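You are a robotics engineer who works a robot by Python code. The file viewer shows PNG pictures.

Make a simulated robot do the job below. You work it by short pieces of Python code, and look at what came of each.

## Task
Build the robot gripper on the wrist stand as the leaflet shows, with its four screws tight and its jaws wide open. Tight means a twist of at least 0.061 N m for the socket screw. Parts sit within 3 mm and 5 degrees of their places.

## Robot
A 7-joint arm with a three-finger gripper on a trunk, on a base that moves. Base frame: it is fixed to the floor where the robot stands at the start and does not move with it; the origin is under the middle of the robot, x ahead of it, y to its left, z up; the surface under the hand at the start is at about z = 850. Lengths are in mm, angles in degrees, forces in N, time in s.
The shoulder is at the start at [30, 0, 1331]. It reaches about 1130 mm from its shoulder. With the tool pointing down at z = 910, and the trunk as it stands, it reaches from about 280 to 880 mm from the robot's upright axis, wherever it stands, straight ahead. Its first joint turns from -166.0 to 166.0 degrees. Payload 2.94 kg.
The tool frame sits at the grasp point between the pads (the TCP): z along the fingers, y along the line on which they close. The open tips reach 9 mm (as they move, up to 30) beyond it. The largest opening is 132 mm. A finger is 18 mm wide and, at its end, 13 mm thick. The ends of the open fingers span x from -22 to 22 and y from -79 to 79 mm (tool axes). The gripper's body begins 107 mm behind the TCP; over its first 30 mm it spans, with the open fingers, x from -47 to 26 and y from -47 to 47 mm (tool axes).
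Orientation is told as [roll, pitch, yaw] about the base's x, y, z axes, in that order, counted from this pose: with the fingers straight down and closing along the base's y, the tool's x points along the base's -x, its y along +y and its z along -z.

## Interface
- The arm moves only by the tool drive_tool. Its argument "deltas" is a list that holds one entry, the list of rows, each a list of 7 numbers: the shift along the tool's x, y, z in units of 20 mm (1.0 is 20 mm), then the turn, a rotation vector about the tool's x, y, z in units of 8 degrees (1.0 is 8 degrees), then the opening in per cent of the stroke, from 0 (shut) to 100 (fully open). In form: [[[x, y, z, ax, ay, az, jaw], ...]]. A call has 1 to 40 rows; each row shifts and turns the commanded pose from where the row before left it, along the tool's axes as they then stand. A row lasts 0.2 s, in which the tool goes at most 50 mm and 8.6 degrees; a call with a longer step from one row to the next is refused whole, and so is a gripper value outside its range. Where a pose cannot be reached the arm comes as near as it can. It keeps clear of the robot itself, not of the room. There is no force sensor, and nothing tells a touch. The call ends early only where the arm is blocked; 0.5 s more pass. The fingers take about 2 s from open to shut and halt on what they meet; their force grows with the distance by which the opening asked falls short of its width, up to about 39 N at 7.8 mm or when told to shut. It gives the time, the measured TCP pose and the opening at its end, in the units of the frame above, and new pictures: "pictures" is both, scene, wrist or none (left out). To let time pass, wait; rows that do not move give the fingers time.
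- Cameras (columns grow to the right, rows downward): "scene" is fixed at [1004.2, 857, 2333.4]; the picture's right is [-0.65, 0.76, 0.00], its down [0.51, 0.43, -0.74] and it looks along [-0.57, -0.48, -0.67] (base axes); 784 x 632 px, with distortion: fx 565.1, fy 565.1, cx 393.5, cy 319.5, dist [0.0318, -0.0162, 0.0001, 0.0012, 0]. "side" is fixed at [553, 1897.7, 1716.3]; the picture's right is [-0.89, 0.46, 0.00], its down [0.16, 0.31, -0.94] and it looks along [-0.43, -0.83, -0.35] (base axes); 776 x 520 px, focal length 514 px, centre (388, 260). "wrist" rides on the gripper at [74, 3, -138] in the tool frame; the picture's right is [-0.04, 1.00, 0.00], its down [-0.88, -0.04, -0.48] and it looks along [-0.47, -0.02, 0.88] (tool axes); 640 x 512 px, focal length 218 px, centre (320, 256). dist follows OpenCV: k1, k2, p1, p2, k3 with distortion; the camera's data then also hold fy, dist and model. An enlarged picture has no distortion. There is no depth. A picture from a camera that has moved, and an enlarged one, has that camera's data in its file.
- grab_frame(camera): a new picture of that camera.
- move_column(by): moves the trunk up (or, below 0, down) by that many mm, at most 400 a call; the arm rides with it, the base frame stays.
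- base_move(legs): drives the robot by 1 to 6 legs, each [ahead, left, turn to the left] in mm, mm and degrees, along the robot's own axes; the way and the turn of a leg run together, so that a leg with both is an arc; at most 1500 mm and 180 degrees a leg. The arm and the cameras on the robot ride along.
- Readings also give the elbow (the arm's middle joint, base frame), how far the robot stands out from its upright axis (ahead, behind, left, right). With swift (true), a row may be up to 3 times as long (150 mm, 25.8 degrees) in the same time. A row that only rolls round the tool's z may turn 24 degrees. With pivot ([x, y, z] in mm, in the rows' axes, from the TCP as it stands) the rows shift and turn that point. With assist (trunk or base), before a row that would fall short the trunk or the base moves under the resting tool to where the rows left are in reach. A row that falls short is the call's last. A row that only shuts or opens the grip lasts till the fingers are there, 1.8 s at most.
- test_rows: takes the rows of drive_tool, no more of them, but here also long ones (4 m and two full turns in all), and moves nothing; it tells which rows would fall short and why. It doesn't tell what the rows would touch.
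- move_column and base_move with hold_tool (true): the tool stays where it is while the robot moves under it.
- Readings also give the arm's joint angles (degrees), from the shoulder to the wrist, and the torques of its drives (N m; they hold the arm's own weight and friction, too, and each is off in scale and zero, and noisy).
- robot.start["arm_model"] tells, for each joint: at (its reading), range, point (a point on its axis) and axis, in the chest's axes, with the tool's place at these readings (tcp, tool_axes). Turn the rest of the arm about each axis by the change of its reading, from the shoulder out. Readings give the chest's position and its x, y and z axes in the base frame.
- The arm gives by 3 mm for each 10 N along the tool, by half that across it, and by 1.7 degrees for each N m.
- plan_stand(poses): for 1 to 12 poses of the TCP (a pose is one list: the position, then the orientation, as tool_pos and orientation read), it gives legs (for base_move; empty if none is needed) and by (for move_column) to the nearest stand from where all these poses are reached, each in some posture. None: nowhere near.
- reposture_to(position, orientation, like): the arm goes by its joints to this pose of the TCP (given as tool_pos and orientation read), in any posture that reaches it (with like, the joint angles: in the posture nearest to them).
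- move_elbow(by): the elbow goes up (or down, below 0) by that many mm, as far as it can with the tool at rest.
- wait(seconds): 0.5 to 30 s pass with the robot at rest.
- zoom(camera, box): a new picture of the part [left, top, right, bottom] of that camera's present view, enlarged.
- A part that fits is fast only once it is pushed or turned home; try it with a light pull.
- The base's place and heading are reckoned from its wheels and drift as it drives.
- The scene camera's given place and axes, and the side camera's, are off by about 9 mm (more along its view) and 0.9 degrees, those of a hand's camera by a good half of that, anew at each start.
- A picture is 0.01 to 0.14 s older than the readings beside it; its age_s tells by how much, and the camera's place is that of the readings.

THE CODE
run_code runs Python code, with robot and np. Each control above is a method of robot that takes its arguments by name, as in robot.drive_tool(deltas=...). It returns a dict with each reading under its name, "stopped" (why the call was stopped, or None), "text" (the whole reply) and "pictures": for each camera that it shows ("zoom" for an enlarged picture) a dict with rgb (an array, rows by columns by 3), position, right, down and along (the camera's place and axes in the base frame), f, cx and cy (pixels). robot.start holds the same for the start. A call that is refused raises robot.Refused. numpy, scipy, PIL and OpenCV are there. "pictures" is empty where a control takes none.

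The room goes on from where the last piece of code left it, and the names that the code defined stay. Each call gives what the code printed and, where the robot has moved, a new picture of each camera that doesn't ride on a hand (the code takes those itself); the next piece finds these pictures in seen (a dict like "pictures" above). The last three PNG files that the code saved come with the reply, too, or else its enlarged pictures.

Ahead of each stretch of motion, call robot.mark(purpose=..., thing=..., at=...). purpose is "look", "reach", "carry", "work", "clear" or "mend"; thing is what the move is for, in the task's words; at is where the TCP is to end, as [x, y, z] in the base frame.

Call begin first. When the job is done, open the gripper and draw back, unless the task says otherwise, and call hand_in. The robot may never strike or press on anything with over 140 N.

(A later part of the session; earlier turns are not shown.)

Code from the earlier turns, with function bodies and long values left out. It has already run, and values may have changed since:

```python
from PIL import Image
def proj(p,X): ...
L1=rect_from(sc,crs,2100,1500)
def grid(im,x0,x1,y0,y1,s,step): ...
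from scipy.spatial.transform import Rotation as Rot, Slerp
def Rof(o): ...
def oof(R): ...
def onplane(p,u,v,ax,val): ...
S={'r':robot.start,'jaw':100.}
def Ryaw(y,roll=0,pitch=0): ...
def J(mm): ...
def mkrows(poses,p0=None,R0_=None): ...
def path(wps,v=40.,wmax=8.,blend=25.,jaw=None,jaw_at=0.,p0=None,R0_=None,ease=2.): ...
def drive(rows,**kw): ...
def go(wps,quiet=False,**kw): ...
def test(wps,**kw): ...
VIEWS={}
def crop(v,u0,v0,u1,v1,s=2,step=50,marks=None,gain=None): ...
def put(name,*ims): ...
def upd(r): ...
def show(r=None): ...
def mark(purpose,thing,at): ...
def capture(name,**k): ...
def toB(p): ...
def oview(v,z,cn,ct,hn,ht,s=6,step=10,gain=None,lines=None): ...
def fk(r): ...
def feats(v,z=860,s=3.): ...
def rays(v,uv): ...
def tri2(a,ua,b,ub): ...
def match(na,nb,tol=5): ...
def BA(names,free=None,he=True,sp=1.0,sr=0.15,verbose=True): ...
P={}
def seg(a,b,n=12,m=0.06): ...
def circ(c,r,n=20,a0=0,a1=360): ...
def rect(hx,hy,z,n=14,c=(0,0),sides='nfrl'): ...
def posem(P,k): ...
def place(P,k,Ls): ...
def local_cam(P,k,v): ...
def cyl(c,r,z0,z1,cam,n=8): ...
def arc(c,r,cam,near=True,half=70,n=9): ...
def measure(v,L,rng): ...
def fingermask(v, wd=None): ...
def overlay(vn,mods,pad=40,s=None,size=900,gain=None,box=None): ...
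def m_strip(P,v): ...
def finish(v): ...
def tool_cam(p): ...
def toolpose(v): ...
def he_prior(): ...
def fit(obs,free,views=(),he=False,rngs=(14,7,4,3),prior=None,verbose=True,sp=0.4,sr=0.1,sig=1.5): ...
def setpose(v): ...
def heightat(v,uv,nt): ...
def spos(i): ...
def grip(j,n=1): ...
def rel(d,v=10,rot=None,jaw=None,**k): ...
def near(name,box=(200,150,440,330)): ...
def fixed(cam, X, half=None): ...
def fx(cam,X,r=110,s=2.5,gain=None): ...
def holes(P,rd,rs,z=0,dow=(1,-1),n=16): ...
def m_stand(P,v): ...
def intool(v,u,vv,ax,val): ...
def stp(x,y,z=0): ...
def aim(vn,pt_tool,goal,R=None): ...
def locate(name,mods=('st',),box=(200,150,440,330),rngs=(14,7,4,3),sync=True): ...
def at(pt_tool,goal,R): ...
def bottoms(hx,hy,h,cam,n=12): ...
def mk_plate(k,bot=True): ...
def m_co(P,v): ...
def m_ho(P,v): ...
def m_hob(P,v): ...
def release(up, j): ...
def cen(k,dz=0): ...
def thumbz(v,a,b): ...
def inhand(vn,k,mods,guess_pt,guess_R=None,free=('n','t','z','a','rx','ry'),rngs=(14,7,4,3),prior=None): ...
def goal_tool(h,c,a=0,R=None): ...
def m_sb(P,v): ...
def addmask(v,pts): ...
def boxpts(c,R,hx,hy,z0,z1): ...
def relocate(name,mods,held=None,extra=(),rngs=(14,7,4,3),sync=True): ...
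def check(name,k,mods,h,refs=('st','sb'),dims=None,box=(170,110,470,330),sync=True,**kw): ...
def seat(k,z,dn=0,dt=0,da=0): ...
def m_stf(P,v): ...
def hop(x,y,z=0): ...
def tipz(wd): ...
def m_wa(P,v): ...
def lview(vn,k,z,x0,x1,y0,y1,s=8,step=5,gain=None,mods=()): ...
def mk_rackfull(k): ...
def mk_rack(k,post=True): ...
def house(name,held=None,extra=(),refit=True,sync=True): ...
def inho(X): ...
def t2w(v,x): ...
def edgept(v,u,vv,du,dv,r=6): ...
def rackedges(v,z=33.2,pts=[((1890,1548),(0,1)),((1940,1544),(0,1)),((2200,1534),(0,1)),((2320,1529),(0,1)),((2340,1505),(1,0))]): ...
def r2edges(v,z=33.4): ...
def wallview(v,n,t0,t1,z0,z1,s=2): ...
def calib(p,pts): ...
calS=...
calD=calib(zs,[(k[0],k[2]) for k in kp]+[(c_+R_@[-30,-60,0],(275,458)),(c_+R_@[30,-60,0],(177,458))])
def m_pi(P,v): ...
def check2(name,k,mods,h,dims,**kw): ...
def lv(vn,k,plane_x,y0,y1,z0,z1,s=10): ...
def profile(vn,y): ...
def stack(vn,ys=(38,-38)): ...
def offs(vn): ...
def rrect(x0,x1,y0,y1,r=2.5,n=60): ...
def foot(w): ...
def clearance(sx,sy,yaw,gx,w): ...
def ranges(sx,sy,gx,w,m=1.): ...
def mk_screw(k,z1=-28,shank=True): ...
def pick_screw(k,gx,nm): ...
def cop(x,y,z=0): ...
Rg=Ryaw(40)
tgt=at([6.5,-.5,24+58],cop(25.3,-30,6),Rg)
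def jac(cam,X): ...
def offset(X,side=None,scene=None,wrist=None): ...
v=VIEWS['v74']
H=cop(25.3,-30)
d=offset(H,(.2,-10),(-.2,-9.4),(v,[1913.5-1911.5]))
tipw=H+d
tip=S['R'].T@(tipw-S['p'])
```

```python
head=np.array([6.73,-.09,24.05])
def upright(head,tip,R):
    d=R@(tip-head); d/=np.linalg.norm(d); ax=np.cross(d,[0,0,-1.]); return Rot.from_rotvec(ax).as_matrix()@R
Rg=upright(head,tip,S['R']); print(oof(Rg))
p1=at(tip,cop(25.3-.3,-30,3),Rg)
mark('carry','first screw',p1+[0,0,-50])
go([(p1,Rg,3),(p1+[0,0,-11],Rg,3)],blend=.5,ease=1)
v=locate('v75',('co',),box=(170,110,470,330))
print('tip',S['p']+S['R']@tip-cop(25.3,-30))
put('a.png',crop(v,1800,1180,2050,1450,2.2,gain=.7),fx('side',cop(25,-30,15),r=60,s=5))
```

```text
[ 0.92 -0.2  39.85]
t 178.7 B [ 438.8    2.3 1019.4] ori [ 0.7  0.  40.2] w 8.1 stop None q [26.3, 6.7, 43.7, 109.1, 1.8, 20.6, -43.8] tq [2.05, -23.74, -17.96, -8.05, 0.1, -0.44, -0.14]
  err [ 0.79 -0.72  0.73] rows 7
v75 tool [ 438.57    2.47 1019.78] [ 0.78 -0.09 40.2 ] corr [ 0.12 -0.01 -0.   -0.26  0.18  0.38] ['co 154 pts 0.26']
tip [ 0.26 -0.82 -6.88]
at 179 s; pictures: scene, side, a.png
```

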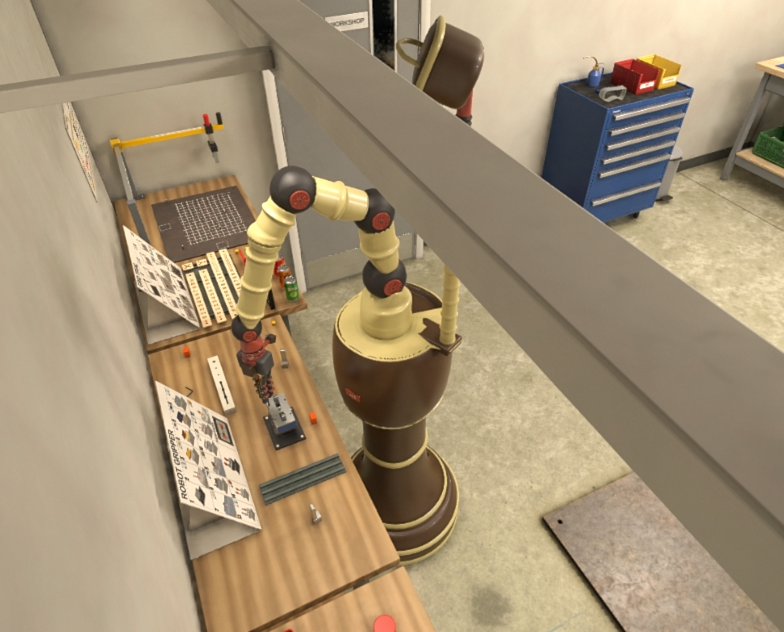

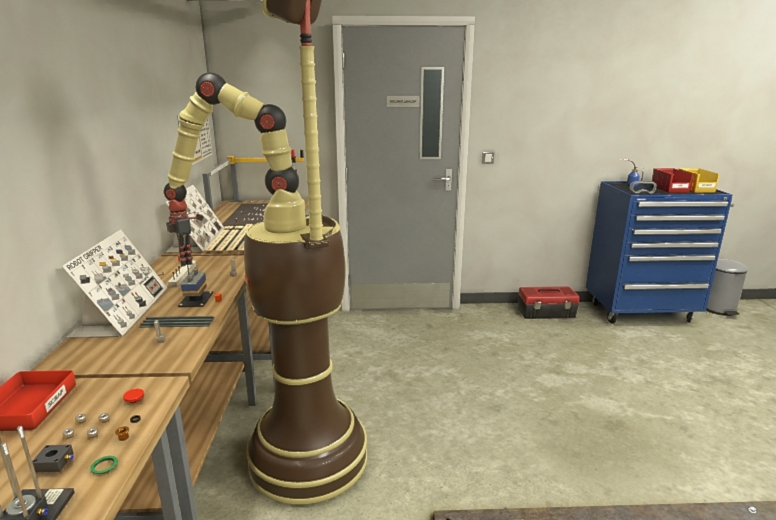

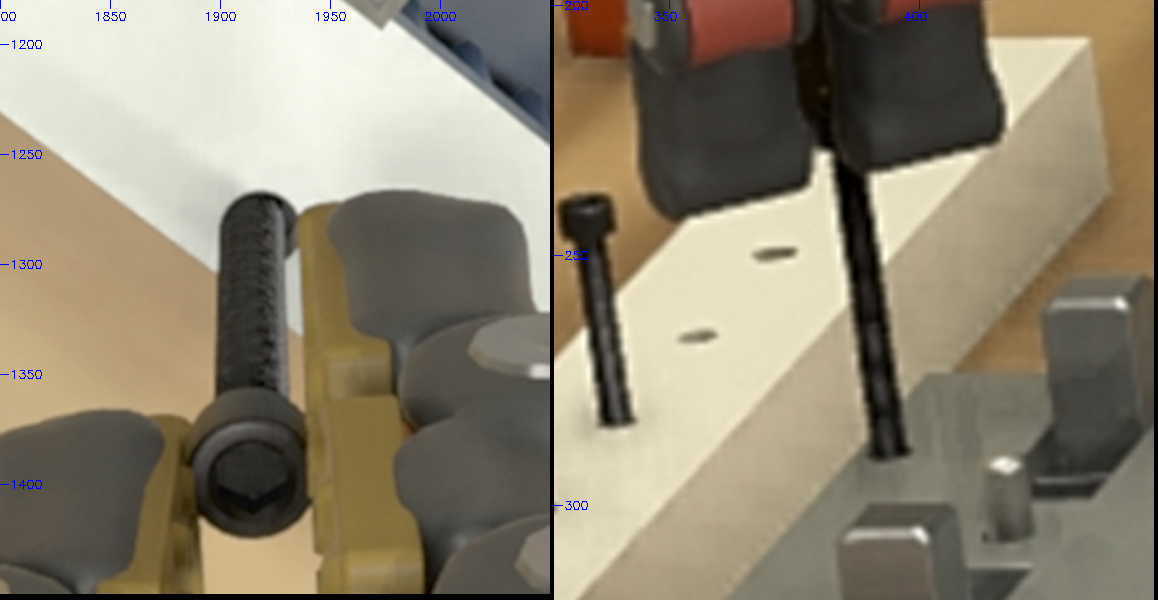

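```python
import inspect
print(S['p'],oof(S['R']),S['jaw'])
print({k:round(v,2) for k,v in P.items()})
```

```text
[ 438.57    2.47 1019.78] [ 0.78 -0.09 40.2 ] 0.0
{'strip.n': 544.54, 'strip.t': -237.33, 'strip.z': 873.33, 'strip.a': -0.52, 'strip.W': 36, 'strip.L': 260, 'strip.sp': 35, 'table': 850, 'dow.r': 2.98, 'dow.h': 19, 'scr.r': 2.4, 'st.n': 407.09, 'st.t': 28.83, 'st.z': 899.5, 'st.a': -0.54, 'st.W': 67.65, 'st.L': 89.84, 'h.d': 18, 'h.sx': 25.3, 'h.sy': 30, 'st.rd': 3.3, 'st.rs': 2.91, 'sb.W': 100, 'sb.L': 140, 'sb.z': -44.74, 'ye.n': np.float64(407.09), 'ye.t': np.float64(28.83), 'ye.z': np.float64(907.5), 'ye.a': -0.54, 'ye.W': 59.93, 'ye.L': 99.92, 'ye.h': 7.9, 'br.n': 407.09, 'br.t': 28.83, 'br.z': 911.5, 'br.a': -0.54, 'br.W': 59.91, 'br.L': 85.88, 'br.h': 3.91, 'co.n': 408.05, 'co.t': 29.22, 'co.z': 946.65, 'co.a': -0.57, 'co.W': 60.03, 'co.L': 119.81, 'co.h': 5, 'ho.n': 408.02, 'ho.t': 29.11, 'ho.z': 941.67, 'ho.a': -0.48, 'ho.W': 59.79, 'ho.L': 119.75, 'ho.h': 29.72, 'ho.w': 41.19, 'ho.l': 102.21, 'ho.d': 11.91, 'ho.r': 5.37, 'pl.rd': 3.41, 'pl.rs': 3.01, 'co.r': 3.31, 'co.sw': 13.8, 'co.s0': 12.04, 'co.s1': 48.98, 'sb.hx': 49.8, 'sb.hy': 69.83, 'sb.bx': 40.54, 'sb.by': 60.18, 'sb.r': 4.45, 'sb.bz': -42.3, 'sb.n': 0.0, 'sb.t': -0.04, 'sb.e': 0.33, 'ye.rx': 0, 'ye.ry': 0, 'br.rx': 0, 'br.ry': 0, 'st.h': 14.51, 'ho.rx': 0, 'ho.ry': 0, 'wa.n': 523.6, 'wa.t': 227.59, 'wa.z': 861.23, 'wa.R': 7.06, 'wa.r': 3.21, 'wa.h': 0.0, 'r1.n': np.float64(407.63), 'r1.t': np.float64(-12.26), 'r1.z': np.float64(941.17), 'r1.a': 89.56, 'rk.x0': -8.75, 'rk.x1': 7.7, 'rk.x2': 60.5, 'rk.y0': -19.9, 'rk.y1': 6.0, 'rk.yr': -13.0, 'rk.yt': -8.8, 'rk.t0': 12.5, 'rk.p': 6.27, 'rk.h': 12.07, 'rk.H': 25, 'rk.w': 6.0, 'rk.H2': 23.6, 'r2.n': np.float64(563.29), 'r2.t': np.float64(392.79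), 'r2.z': 859.4, 'r2.a': 20.9, 'pi.n': 407.75, 'pi.t': 28.82, 'pi.z': 941.09, 'pi.a': -2.41, 'pi.R': 11.73, 'pi.r': 3.18, 'pi.w0': 1.52, 'pi.w1': 1.41, 'pi.w2': 0.92, 'pi.h': 9.3, 'pi.rx': 0, 'pi.ry': 0, 'co.rx': 0, 'co.ry': 0, 'sc.R': 3.99, 'sc.r': 2.39, 'sc.hh': 5.02, 'sc.L': 52.0, 's0.n': 544.54, 's0.t': -237.41, 's0.z': 908.6, 's0.a': 0, 's0.rx': 0, 's0.ry': 0, 's1.n': np.float64(544.86), 's1.t': np.float64(-202.34), 's1.z': 908.6, 's1.a': 0, 's1.rx': 0, 's1.ry': 0, 's2.n': np.float64(545.18), 's2.t': np.float64(-167.34), 's2.z': 908.6, 's2.a': 0, 's2.rx': 0, 's2.ry': 0, 's3.n': np.float64(545.5), 's3.t': np.float64(-132.34), 's3.z': 908.6, 's3.a': 0, 's3.rx': 0, 's3.ry': 0}
at 179 s; pictures: none, as the robot has not moved
```

```python
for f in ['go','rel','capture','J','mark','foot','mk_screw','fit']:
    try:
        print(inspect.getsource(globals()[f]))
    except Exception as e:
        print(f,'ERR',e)
v=VIEWS['v75']
put('a.png',crop(v,1500,900,2400,1800,1,step=100),fx('side',cop(0,0,20),60,4))
Image.fromarray(L1).save('b.png')
```

```text
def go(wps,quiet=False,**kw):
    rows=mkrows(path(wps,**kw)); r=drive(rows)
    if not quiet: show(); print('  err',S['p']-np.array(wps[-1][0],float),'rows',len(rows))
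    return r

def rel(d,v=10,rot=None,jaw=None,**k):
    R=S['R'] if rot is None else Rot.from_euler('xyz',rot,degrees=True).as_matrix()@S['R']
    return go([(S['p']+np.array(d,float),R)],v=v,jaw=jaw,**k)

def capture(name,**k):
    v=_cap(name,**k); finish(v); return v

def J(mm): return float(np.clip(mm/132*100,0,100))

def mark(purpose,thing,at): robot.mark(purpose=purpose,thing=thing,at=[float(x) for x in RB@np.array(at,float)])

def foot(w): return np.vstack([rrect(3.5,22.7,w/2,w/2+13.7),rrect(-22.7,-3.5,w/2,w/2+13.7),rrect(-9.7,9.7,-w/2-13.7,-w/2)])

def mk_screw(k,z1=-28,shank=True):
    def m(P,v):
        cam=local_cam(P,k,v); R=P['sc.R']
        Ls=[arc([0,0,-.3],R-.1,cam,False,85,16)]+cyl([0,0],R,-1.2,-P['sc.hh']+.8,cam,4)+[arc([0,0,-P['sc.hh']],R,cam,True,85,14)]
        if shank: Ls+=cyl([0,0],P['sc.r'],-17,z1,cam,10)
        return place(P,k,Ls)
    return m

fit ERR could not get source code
at 179 s; pictures: a.png
```

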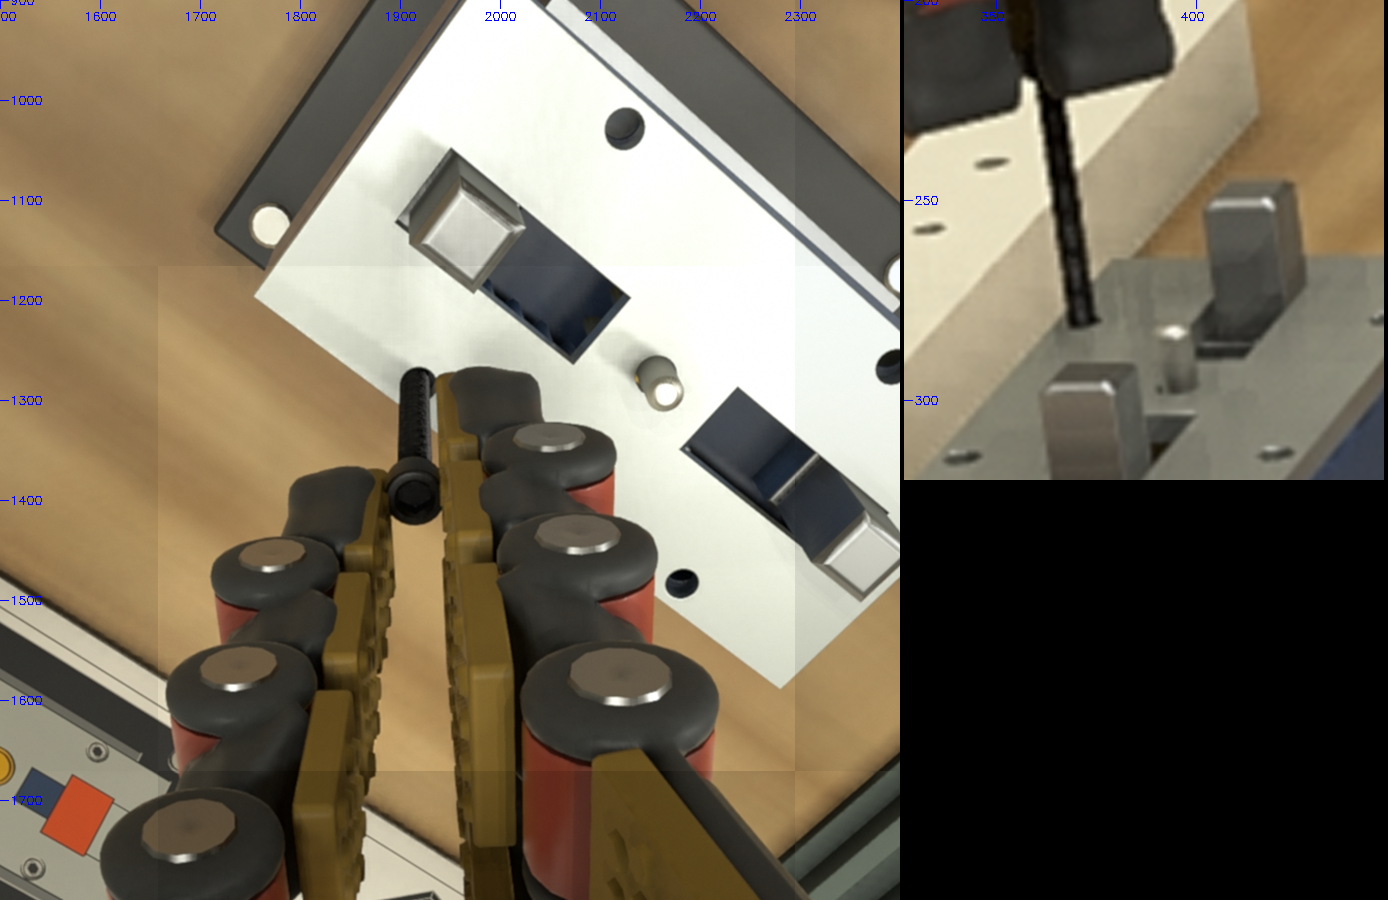

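View /workdir/runs/start0/leaf1.png

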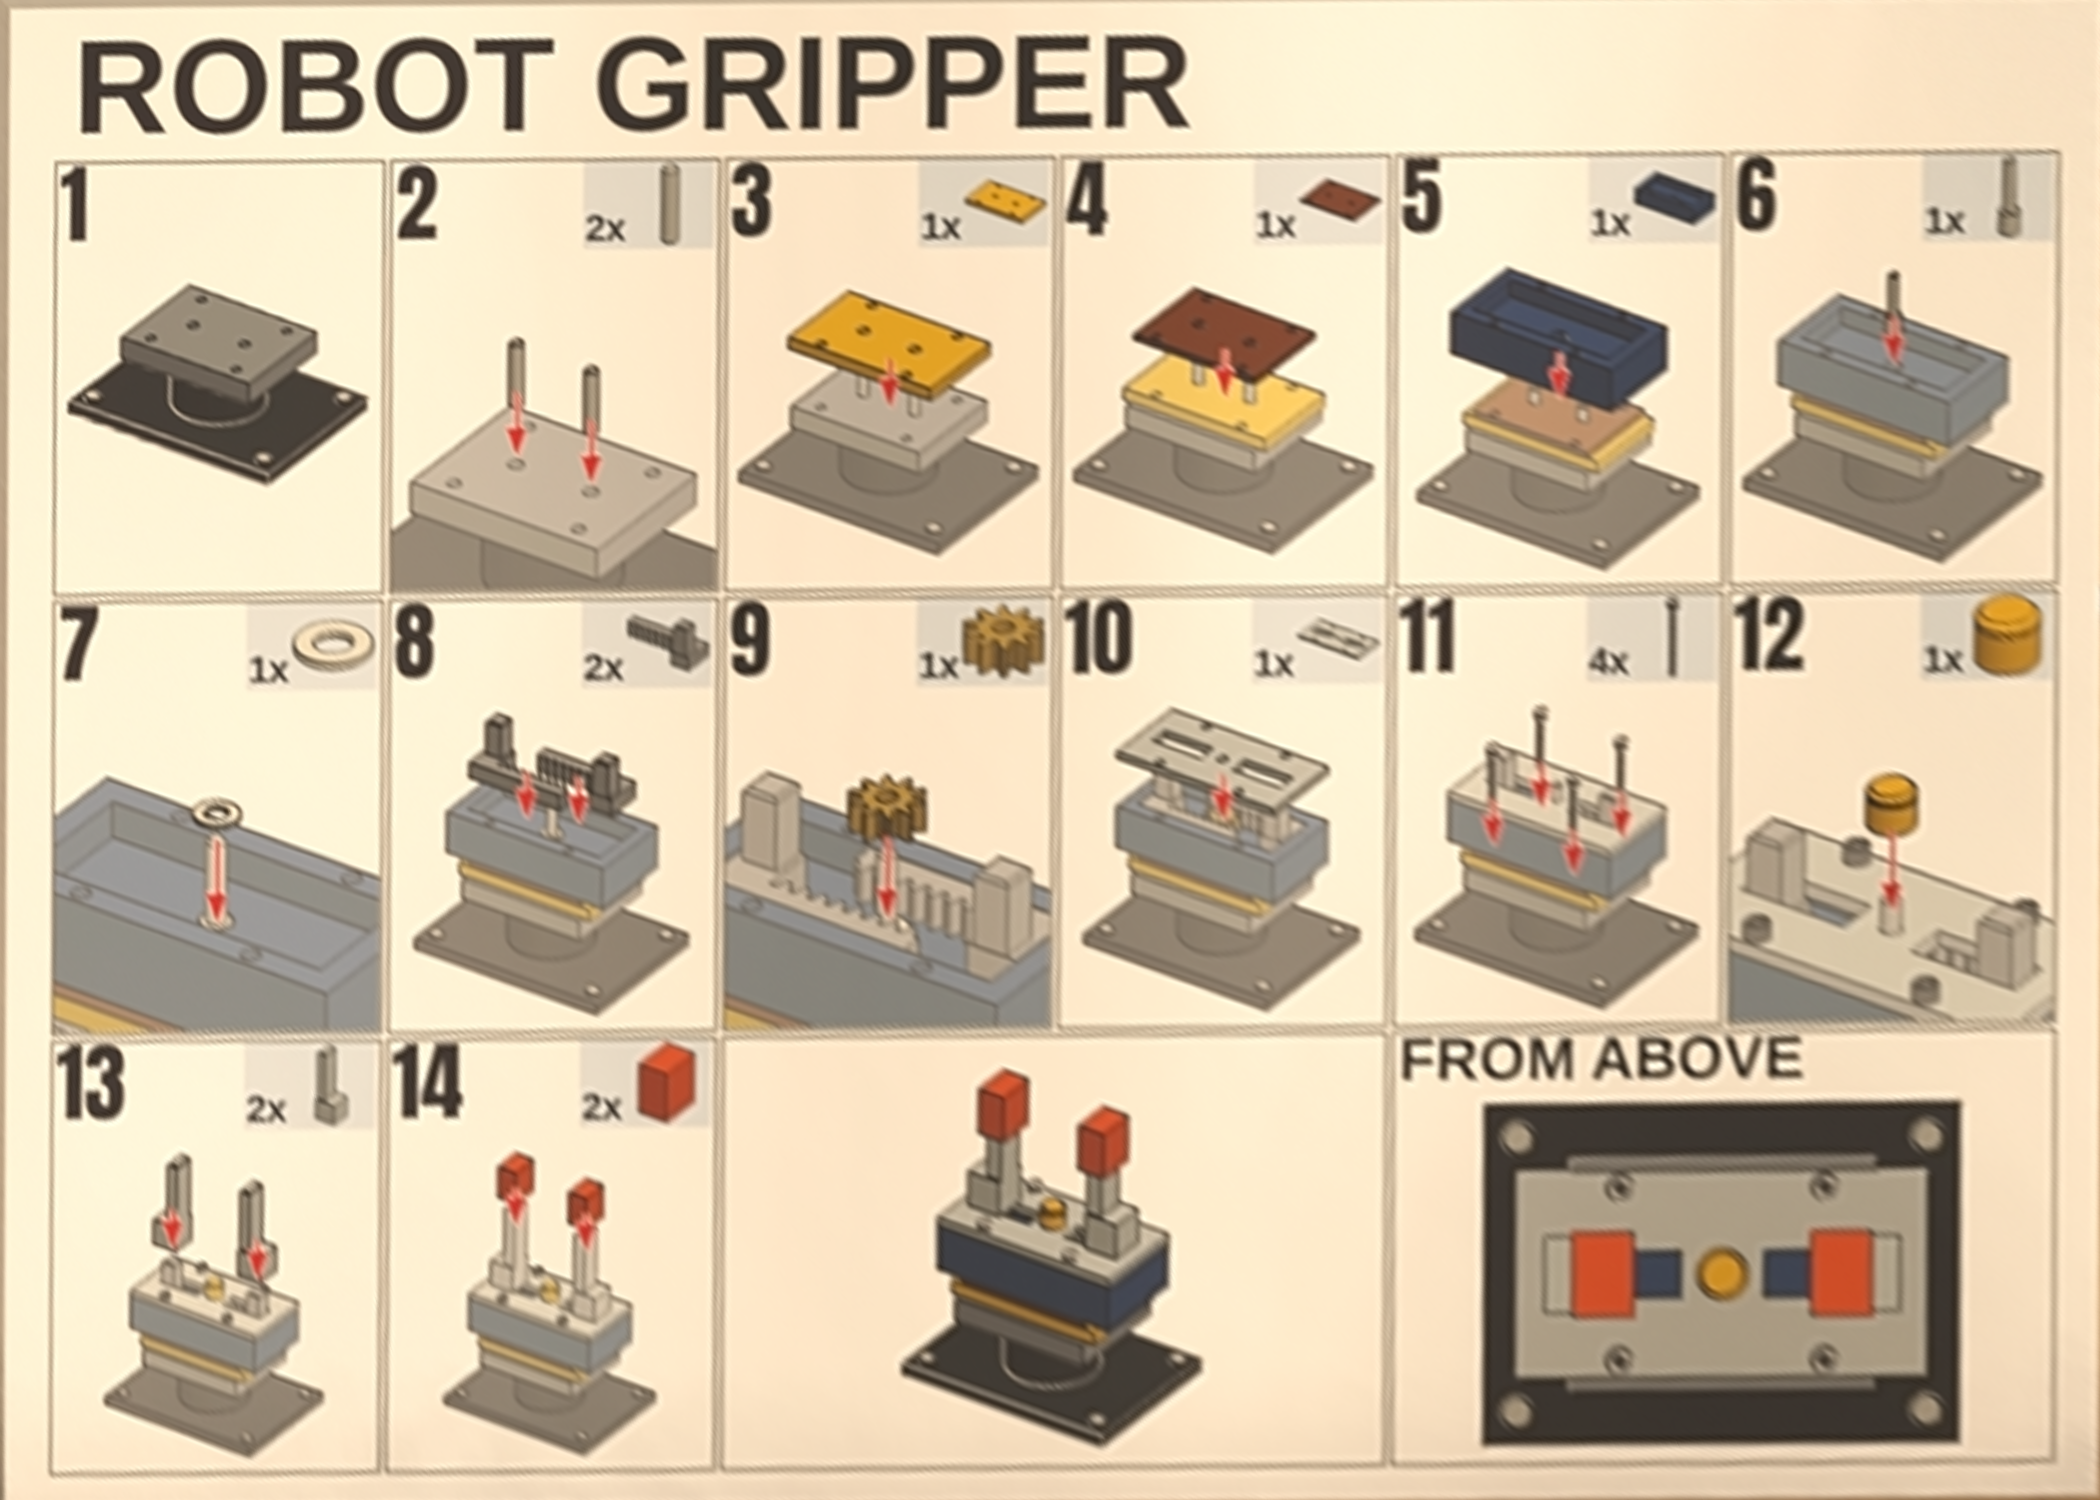

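```python
H0=cop(25.3,-30); A0=stp(25.3,-30)
print(H0,A0, t2w(tip) if False else S['p']+S['R']@tip, S['p']+S['R']@head)
R=upright(head,tip,S['R'])
g=np.array([A0[0]+.3,A0[1]+.1,H0[2]-37.5])
mark('carry','socket screw 1',at(tip,[g[0],g[1],899.5],R))
go([(at(tip,[g[0],g[1],H0[2]-18],R),R,25),(at(tip,[g[0],g[1],H0[2]-31],R),R,25),(at(tip,g,R),R,10)],v=25)
v=locate('v76',('co',),box=(170,110,470,330))
print('tip',S['p']+S['R']@tip-A0,'head',S['p']+S['R']@head-A0)
hp=proj(v,S['p']+S['R']@head)
put('a.png',crop(v,1750,1200,2100,1550,2,step=100,marks=[hp]),fx('side',cop(0,0,10),50,6))
```

```text
[433.06  -1.02 946.65] [432.1   -1.41 899.5 ] [433.31  -1.84 939.77] [433.31  -1.67 995.72]
t 179.8 B [437.2   2.7 988.7] ori [ 0.9 -0.5 40.2] w 8.1 stop None q [26.5, 9.8, 45.9, 107.4, 3.7, 17.0, -45.9] tq [2.23, -25.29, -17.82, -6.59, -0.01, -0.24, -0.11]
  err [-0.43 -0.09 -0.47] rows 4
v76 tool [437.91   2.59 989.25] [ 0.99 -0.57 40.18] corr [ 0.11  0.01 -0.02  0.67 -0.08  0.55] ['co 132 pts 0.33']
tip [0.87 0.34 9.69] head [ 0.64  0.05 65.64]
at 180 s; pictures: scene, side, a.png
```

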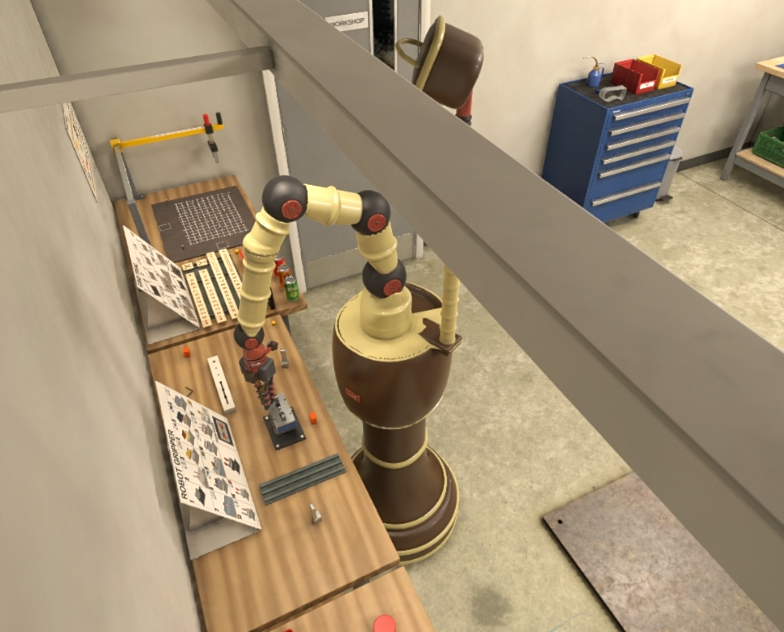

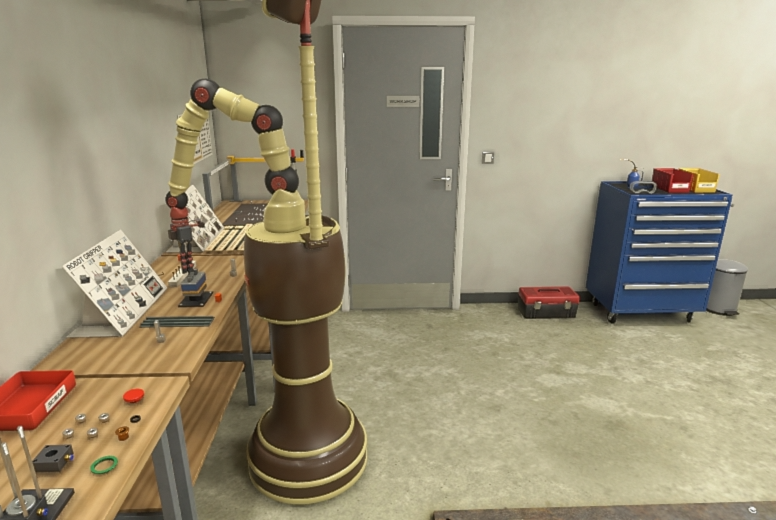

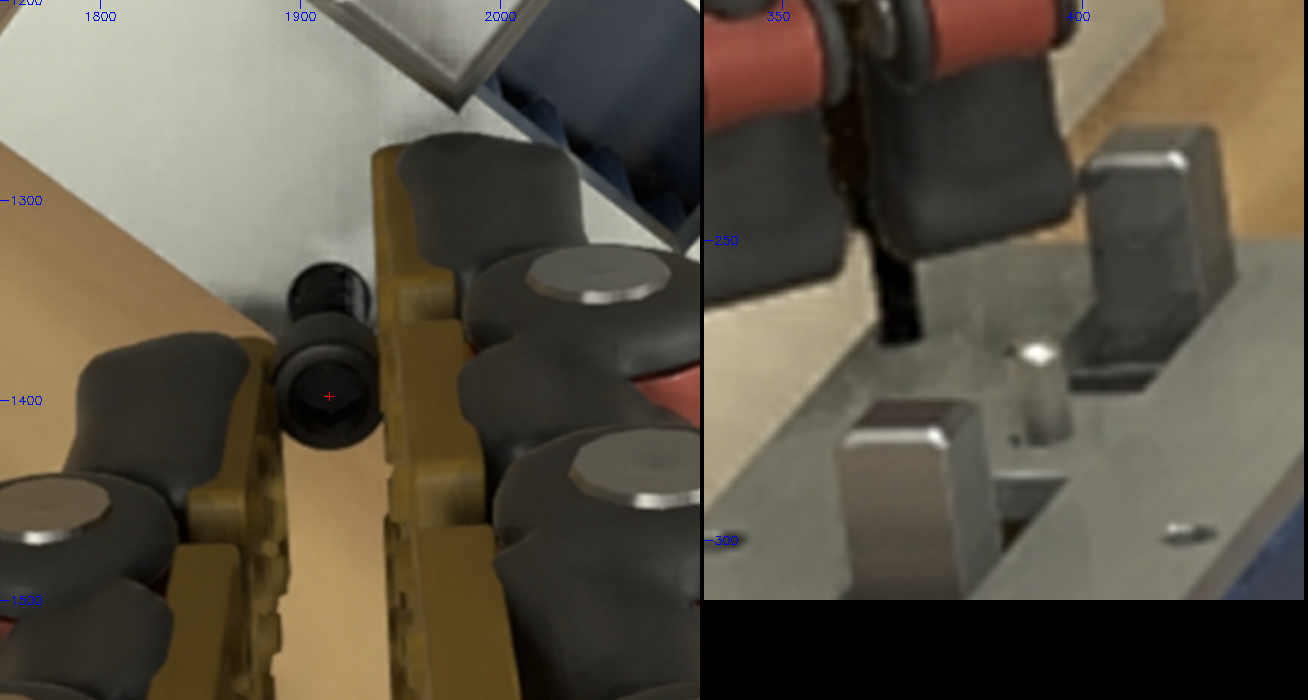

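```python
tp=S['p']+S['R']@tip
g=np.array([A0[0]+.3,A0[1]+.1,899.5-1.2])
rel(g-tp,v=12)
v=locate('v77',('co',),box=(170,110,470,330))
print('tip',S['p']+S['R']@tip-A0,'head',S['p']+S['R']@head-A0)
hp=proj(v,S['p']+S['R']@head)
put('a.png',crop(v,1750,1200,2100,1550,2,step=100,marks=[hp]),fx('side',cop(0,0,10),50,6))
```

```text
t 180.5 B [436.8   2.6 979.5] ori [ 0.9 -0.5 40.2] w 8.1 stop None q [26.6, 10.9, 46.5, 106.7, 3.9, 15.9, -46.2] tq [3.73, -23.13, -16.75, -6.39, 0.03, -0.45, -0.2]
  err [-0.51  0.24  1.14] rows 2
v77 tool [437.51   2.52 979.54] [ 0.87 -0.57 40.21] corr [ 0.02 -0.07  0.01  0.68 -0.07  0.04] ['co 116 pts 0.42']
tip [ 0.58  0.15 -0.02] head [ 0.27 -0.05 55.93]
at 181 s; pictures: scene, side, a.png
```

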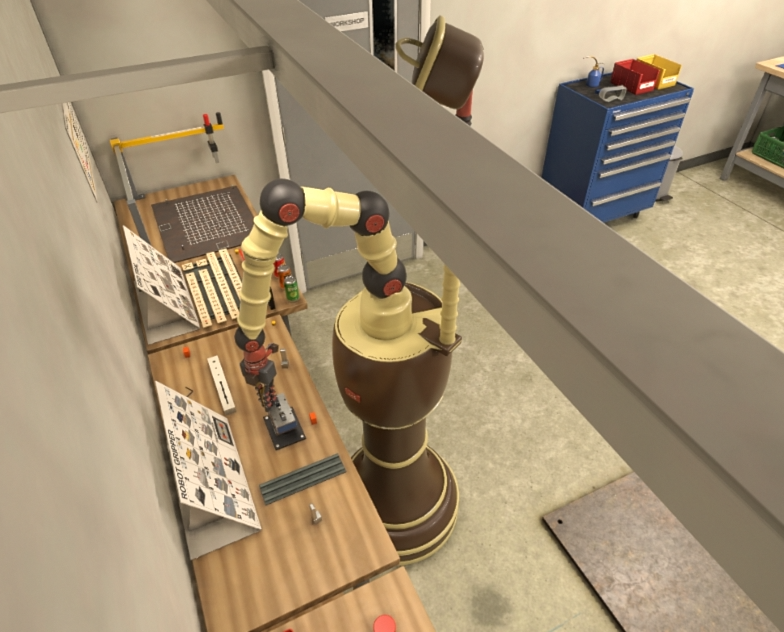

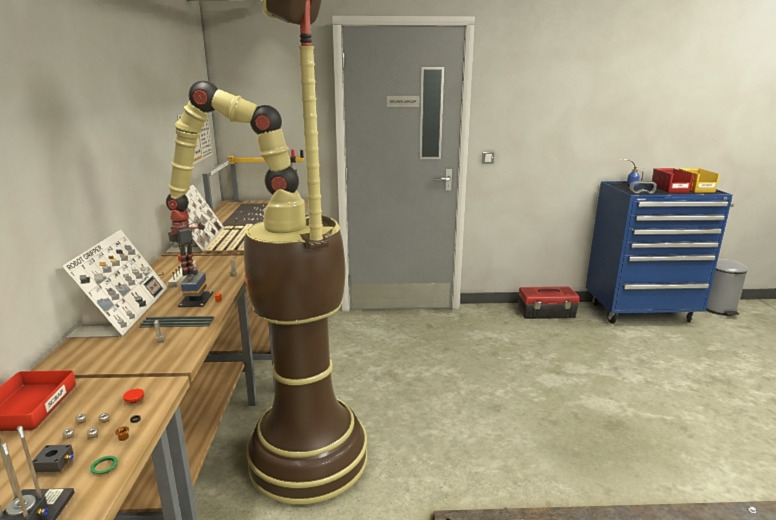

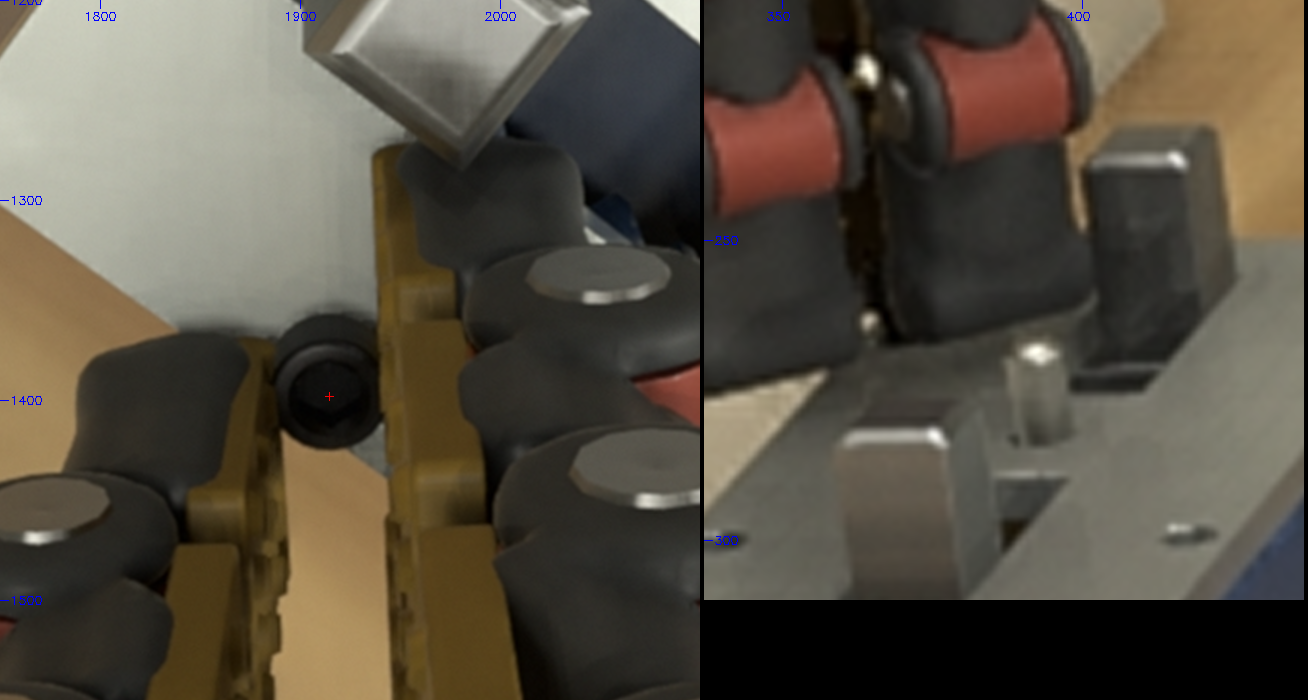

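```python
def turn_rows(dyaw,C,dz=0,step=8.4,jaw=None,p0=None,R0=None,dxy=(0,0)):
    p0=S['p'] if p0 is None else p0; R0=S['R'] if R0 is None else R0
    n=int(np.ceil(abs(dyaw)/step)); out=[]
    C=np.array([C[0],C[1],0.])
    for i in range(1,n+1):
        Q=Rot.from_euler('z',dyaw*i/n,degrees=True).as_matrix()
        out.append((C+Q@(p0-C)+np.array([dxy[0],dxy[1],dz])*i/n,Q@R0,S['jaw'] if jaw is None else jaw))
    return out
for w in (8.5,10,11,12,13): print(w,ranges(25.3,-30,6.7,w,1.),ranges(25.3,-30,6.7,w,.3))
C=S['p']+S['R']@head
ps=turn_rows(-98,C,dz=-.6,dxy=(-.2,0))
mark('work','socket screw 1',ps[-1][0])
drive(mkrows(ps)); show()
v=locate('v78',('co',),box=(170,110,470,330))
print('tip',S['p']+S['R']@tip-A0,'head',S['p']+S['R']@head-A0)
hp=proj(v,S['p']+S['R']@head)
put('a.png',crop(v,1750,1200,2100,1550,2,step=100,marks=[hp],gain=.6),crop(VIEWS['v77'],1750,1200,2100,1550,2,step=100,gain=.6),fx('side',cop(0,0,10),50,6))
```

```text
8.5 [(-144, -134), (-90, 48), (90, 134)] [(-146, -130), (-94, 52), (86, 136)]
10 [(-146, -134), (-84, 48), (96, 132)] [(-148, -130), (-90, 52), (90, 134)]
11 [(-148, -136), (-70, 48), (112, 132)] [(-150, -130), (-88, 52), (94, 134)]
12 [(-148, -134), (-64, 48), (116, 130)] [(-150, -132), (-80, 50), (100, 132)]
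13 [(-150, -136), (-60, 48), (120, 130)] [(-150, -130), (-66, 52), (114, 132)]
t 183.3 B [435.8  -6.8 979.2] ori [  0.8  -0.4 -58.1] w 8.1 stop None q [27.3, 12.3, 43.9, 109.3, 0.7, 13.6, 54.4] tq [2.96, -24.64, -17.36, -6.39, -0.13, -0.46, -0.28]
v78 tool [435.79  -7.02 979.01] [  0.79  -0.48 -56.99] corr [-0.07 -0.03  1.11 -0.   -0.26 -0.19] ['co 114 pts 0.53']
tip [ 0.37 -0.31 -0.54] head [ 0.33 -0.01 55.41]
at 183 s; pictures: scene, side
```

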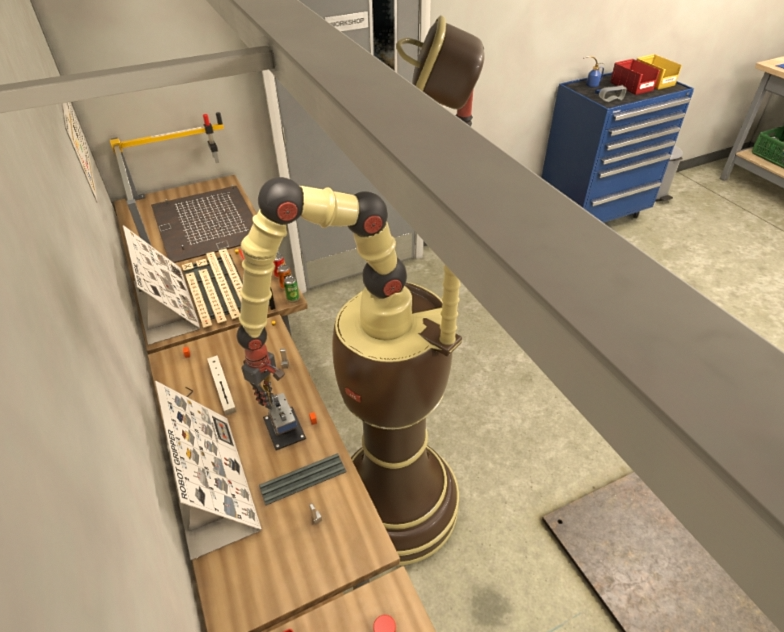

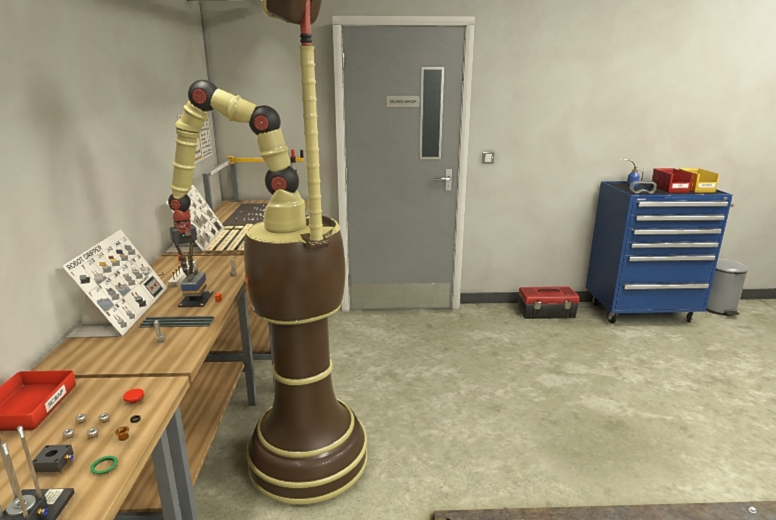

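```python
put('b.png',crop(VIEWS['v78'],1820,1280,2020,1480,3.5,step=100,marks=[hp],gain=.5),crop(VIEWS['v77'],1820,1280,2020,1480,3.5,step=100,gain=.5))
put('c.png',crop(VIEWS['v78'],1500,900,2400,1800,1,step=100),fx('side',cop(0,0,10),50,6))
```

```text
at 183 s; pictures: b.png, c.png
```

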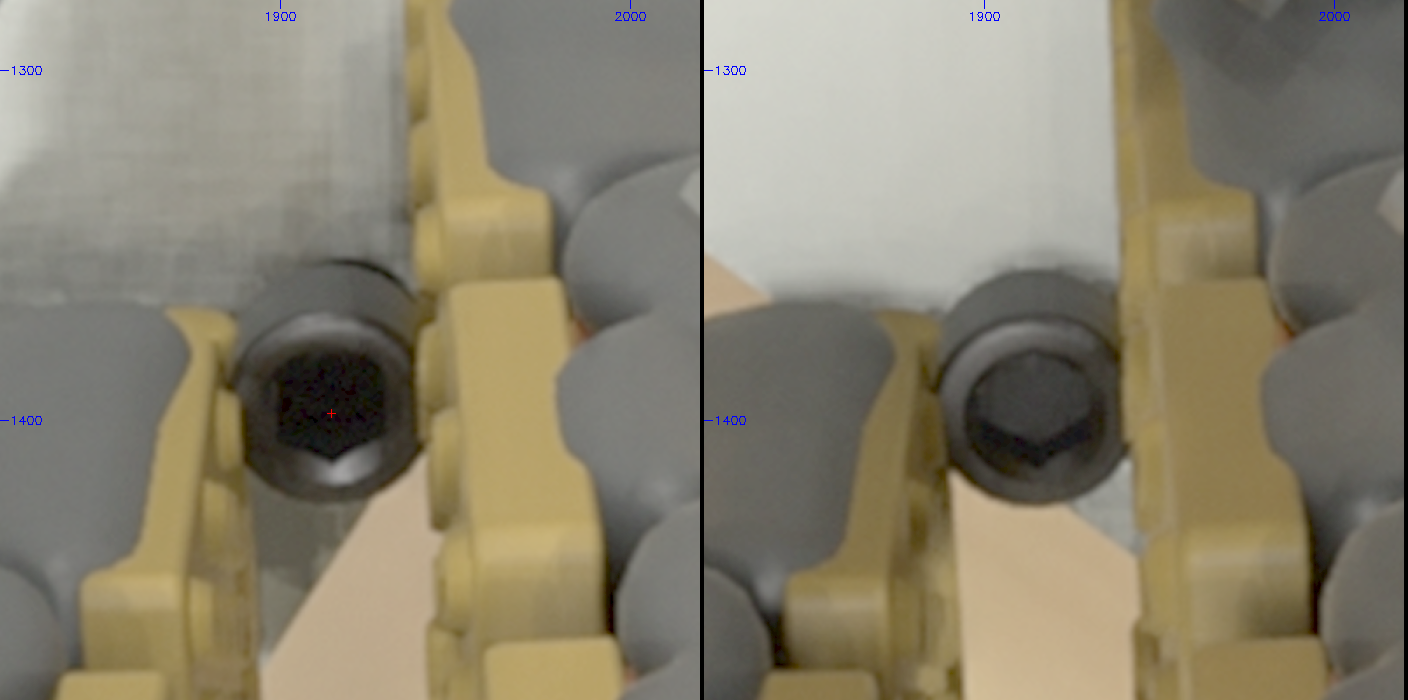

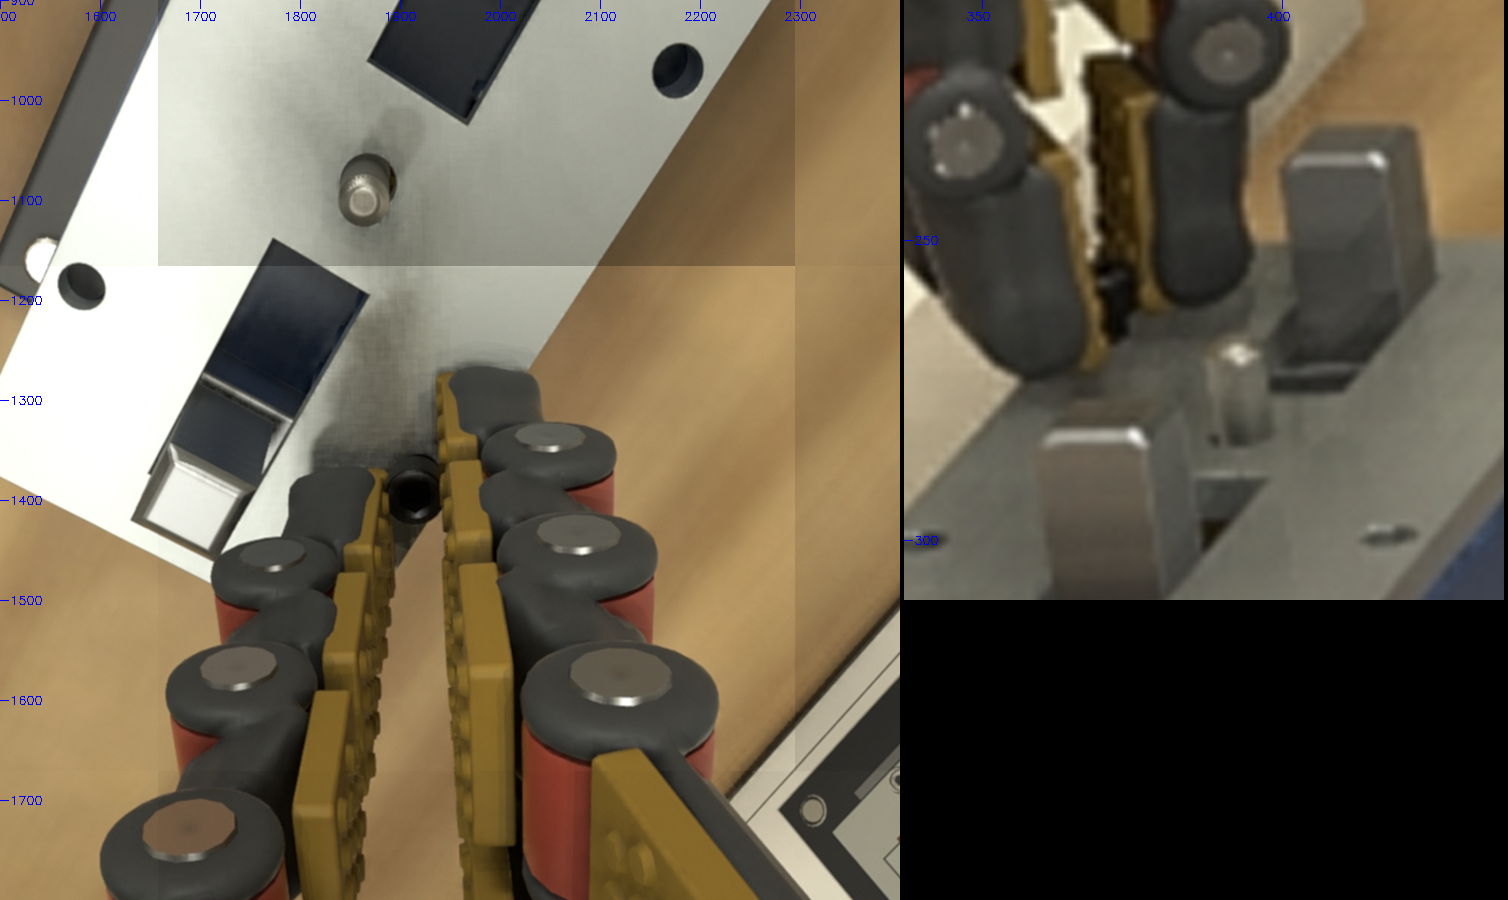

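```python
HP=np.array([6.6,-.1,27.])
C=S['p']+S['R']@HP
print(C)
release(.7,J(12.3))
S['p'],S['R']=toolpose(VIEWS['v78']); S['p']=S['p']+[0,0,0]
y0=oof(S['R'])[2]; ps=[]
n=6
for i in range(1,n+1):
    f=i/n; Rr=Ryaw(y0+(44-y0)*f,.79*(1-f),-.48*(1-f)); ps.append((at(HP,C,Rr),Rr,J(12.3)))
print(oof(ps[0][1]),oof(S['R']))
drive(mkrows(ps),swift=True); show()
v=locate('v79',('co',),box=(170,110,470,330))
def headfit(vn,k,guess):
    v=VIEWS[vn]; v['mask']*=0; v['gmin']=5
    P.update({k+'.n':guess[0],k+'.t':guess[1],k+'.z':guess[2],k+'.rx':0,k+'.ry':0})
    return v
print('pivot',S['p']+S['R']@HP-A0)
hp=proj(v,[C[0],C[1],954.9])
put('d.png',crop(v,1750,1200,2100,1550,2,step=100,marks=[hp],gain=.6),fx('side',cop(0,0,10),50,6))
```

```text
[432.54  -1.53 951.96]
t 184.1 B [434.9  -8.2 977.9] ori [  0.7  -0.4 -58. ] w 12.5 stop None q [27.4, 12.4, 43.9, 109.2, 0.7, 13.6, 54.3] tq [2.39, -25.4, -17.5, -6.11, -0.05, -0.22, -0.08]
[  0.66  -0.4  -40.16] [  0.79  -0.48 -56.99]
t 185.9 B [436.8   3.1 978.6] ori [-0.2  0.  43. ] w 12.4 stop None q [25.7, 12.0, 44.7, 108.1, -0.4, 14.8, -44.1] tq [1.88, -24.7, -17.78, -6.38, 0.01, -0.12, -0.22]
v79 tool [437.09   3.09 979.05] [-0.24 -0.03 43.11] corr [-0.01 -0.05  0.11  0.28 -0.04  0.45] ['co 98 pts 0.33']
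pivot [ 0.32 -0.16 52.55]
at 186 s; pictures: scene, side, d.png
```

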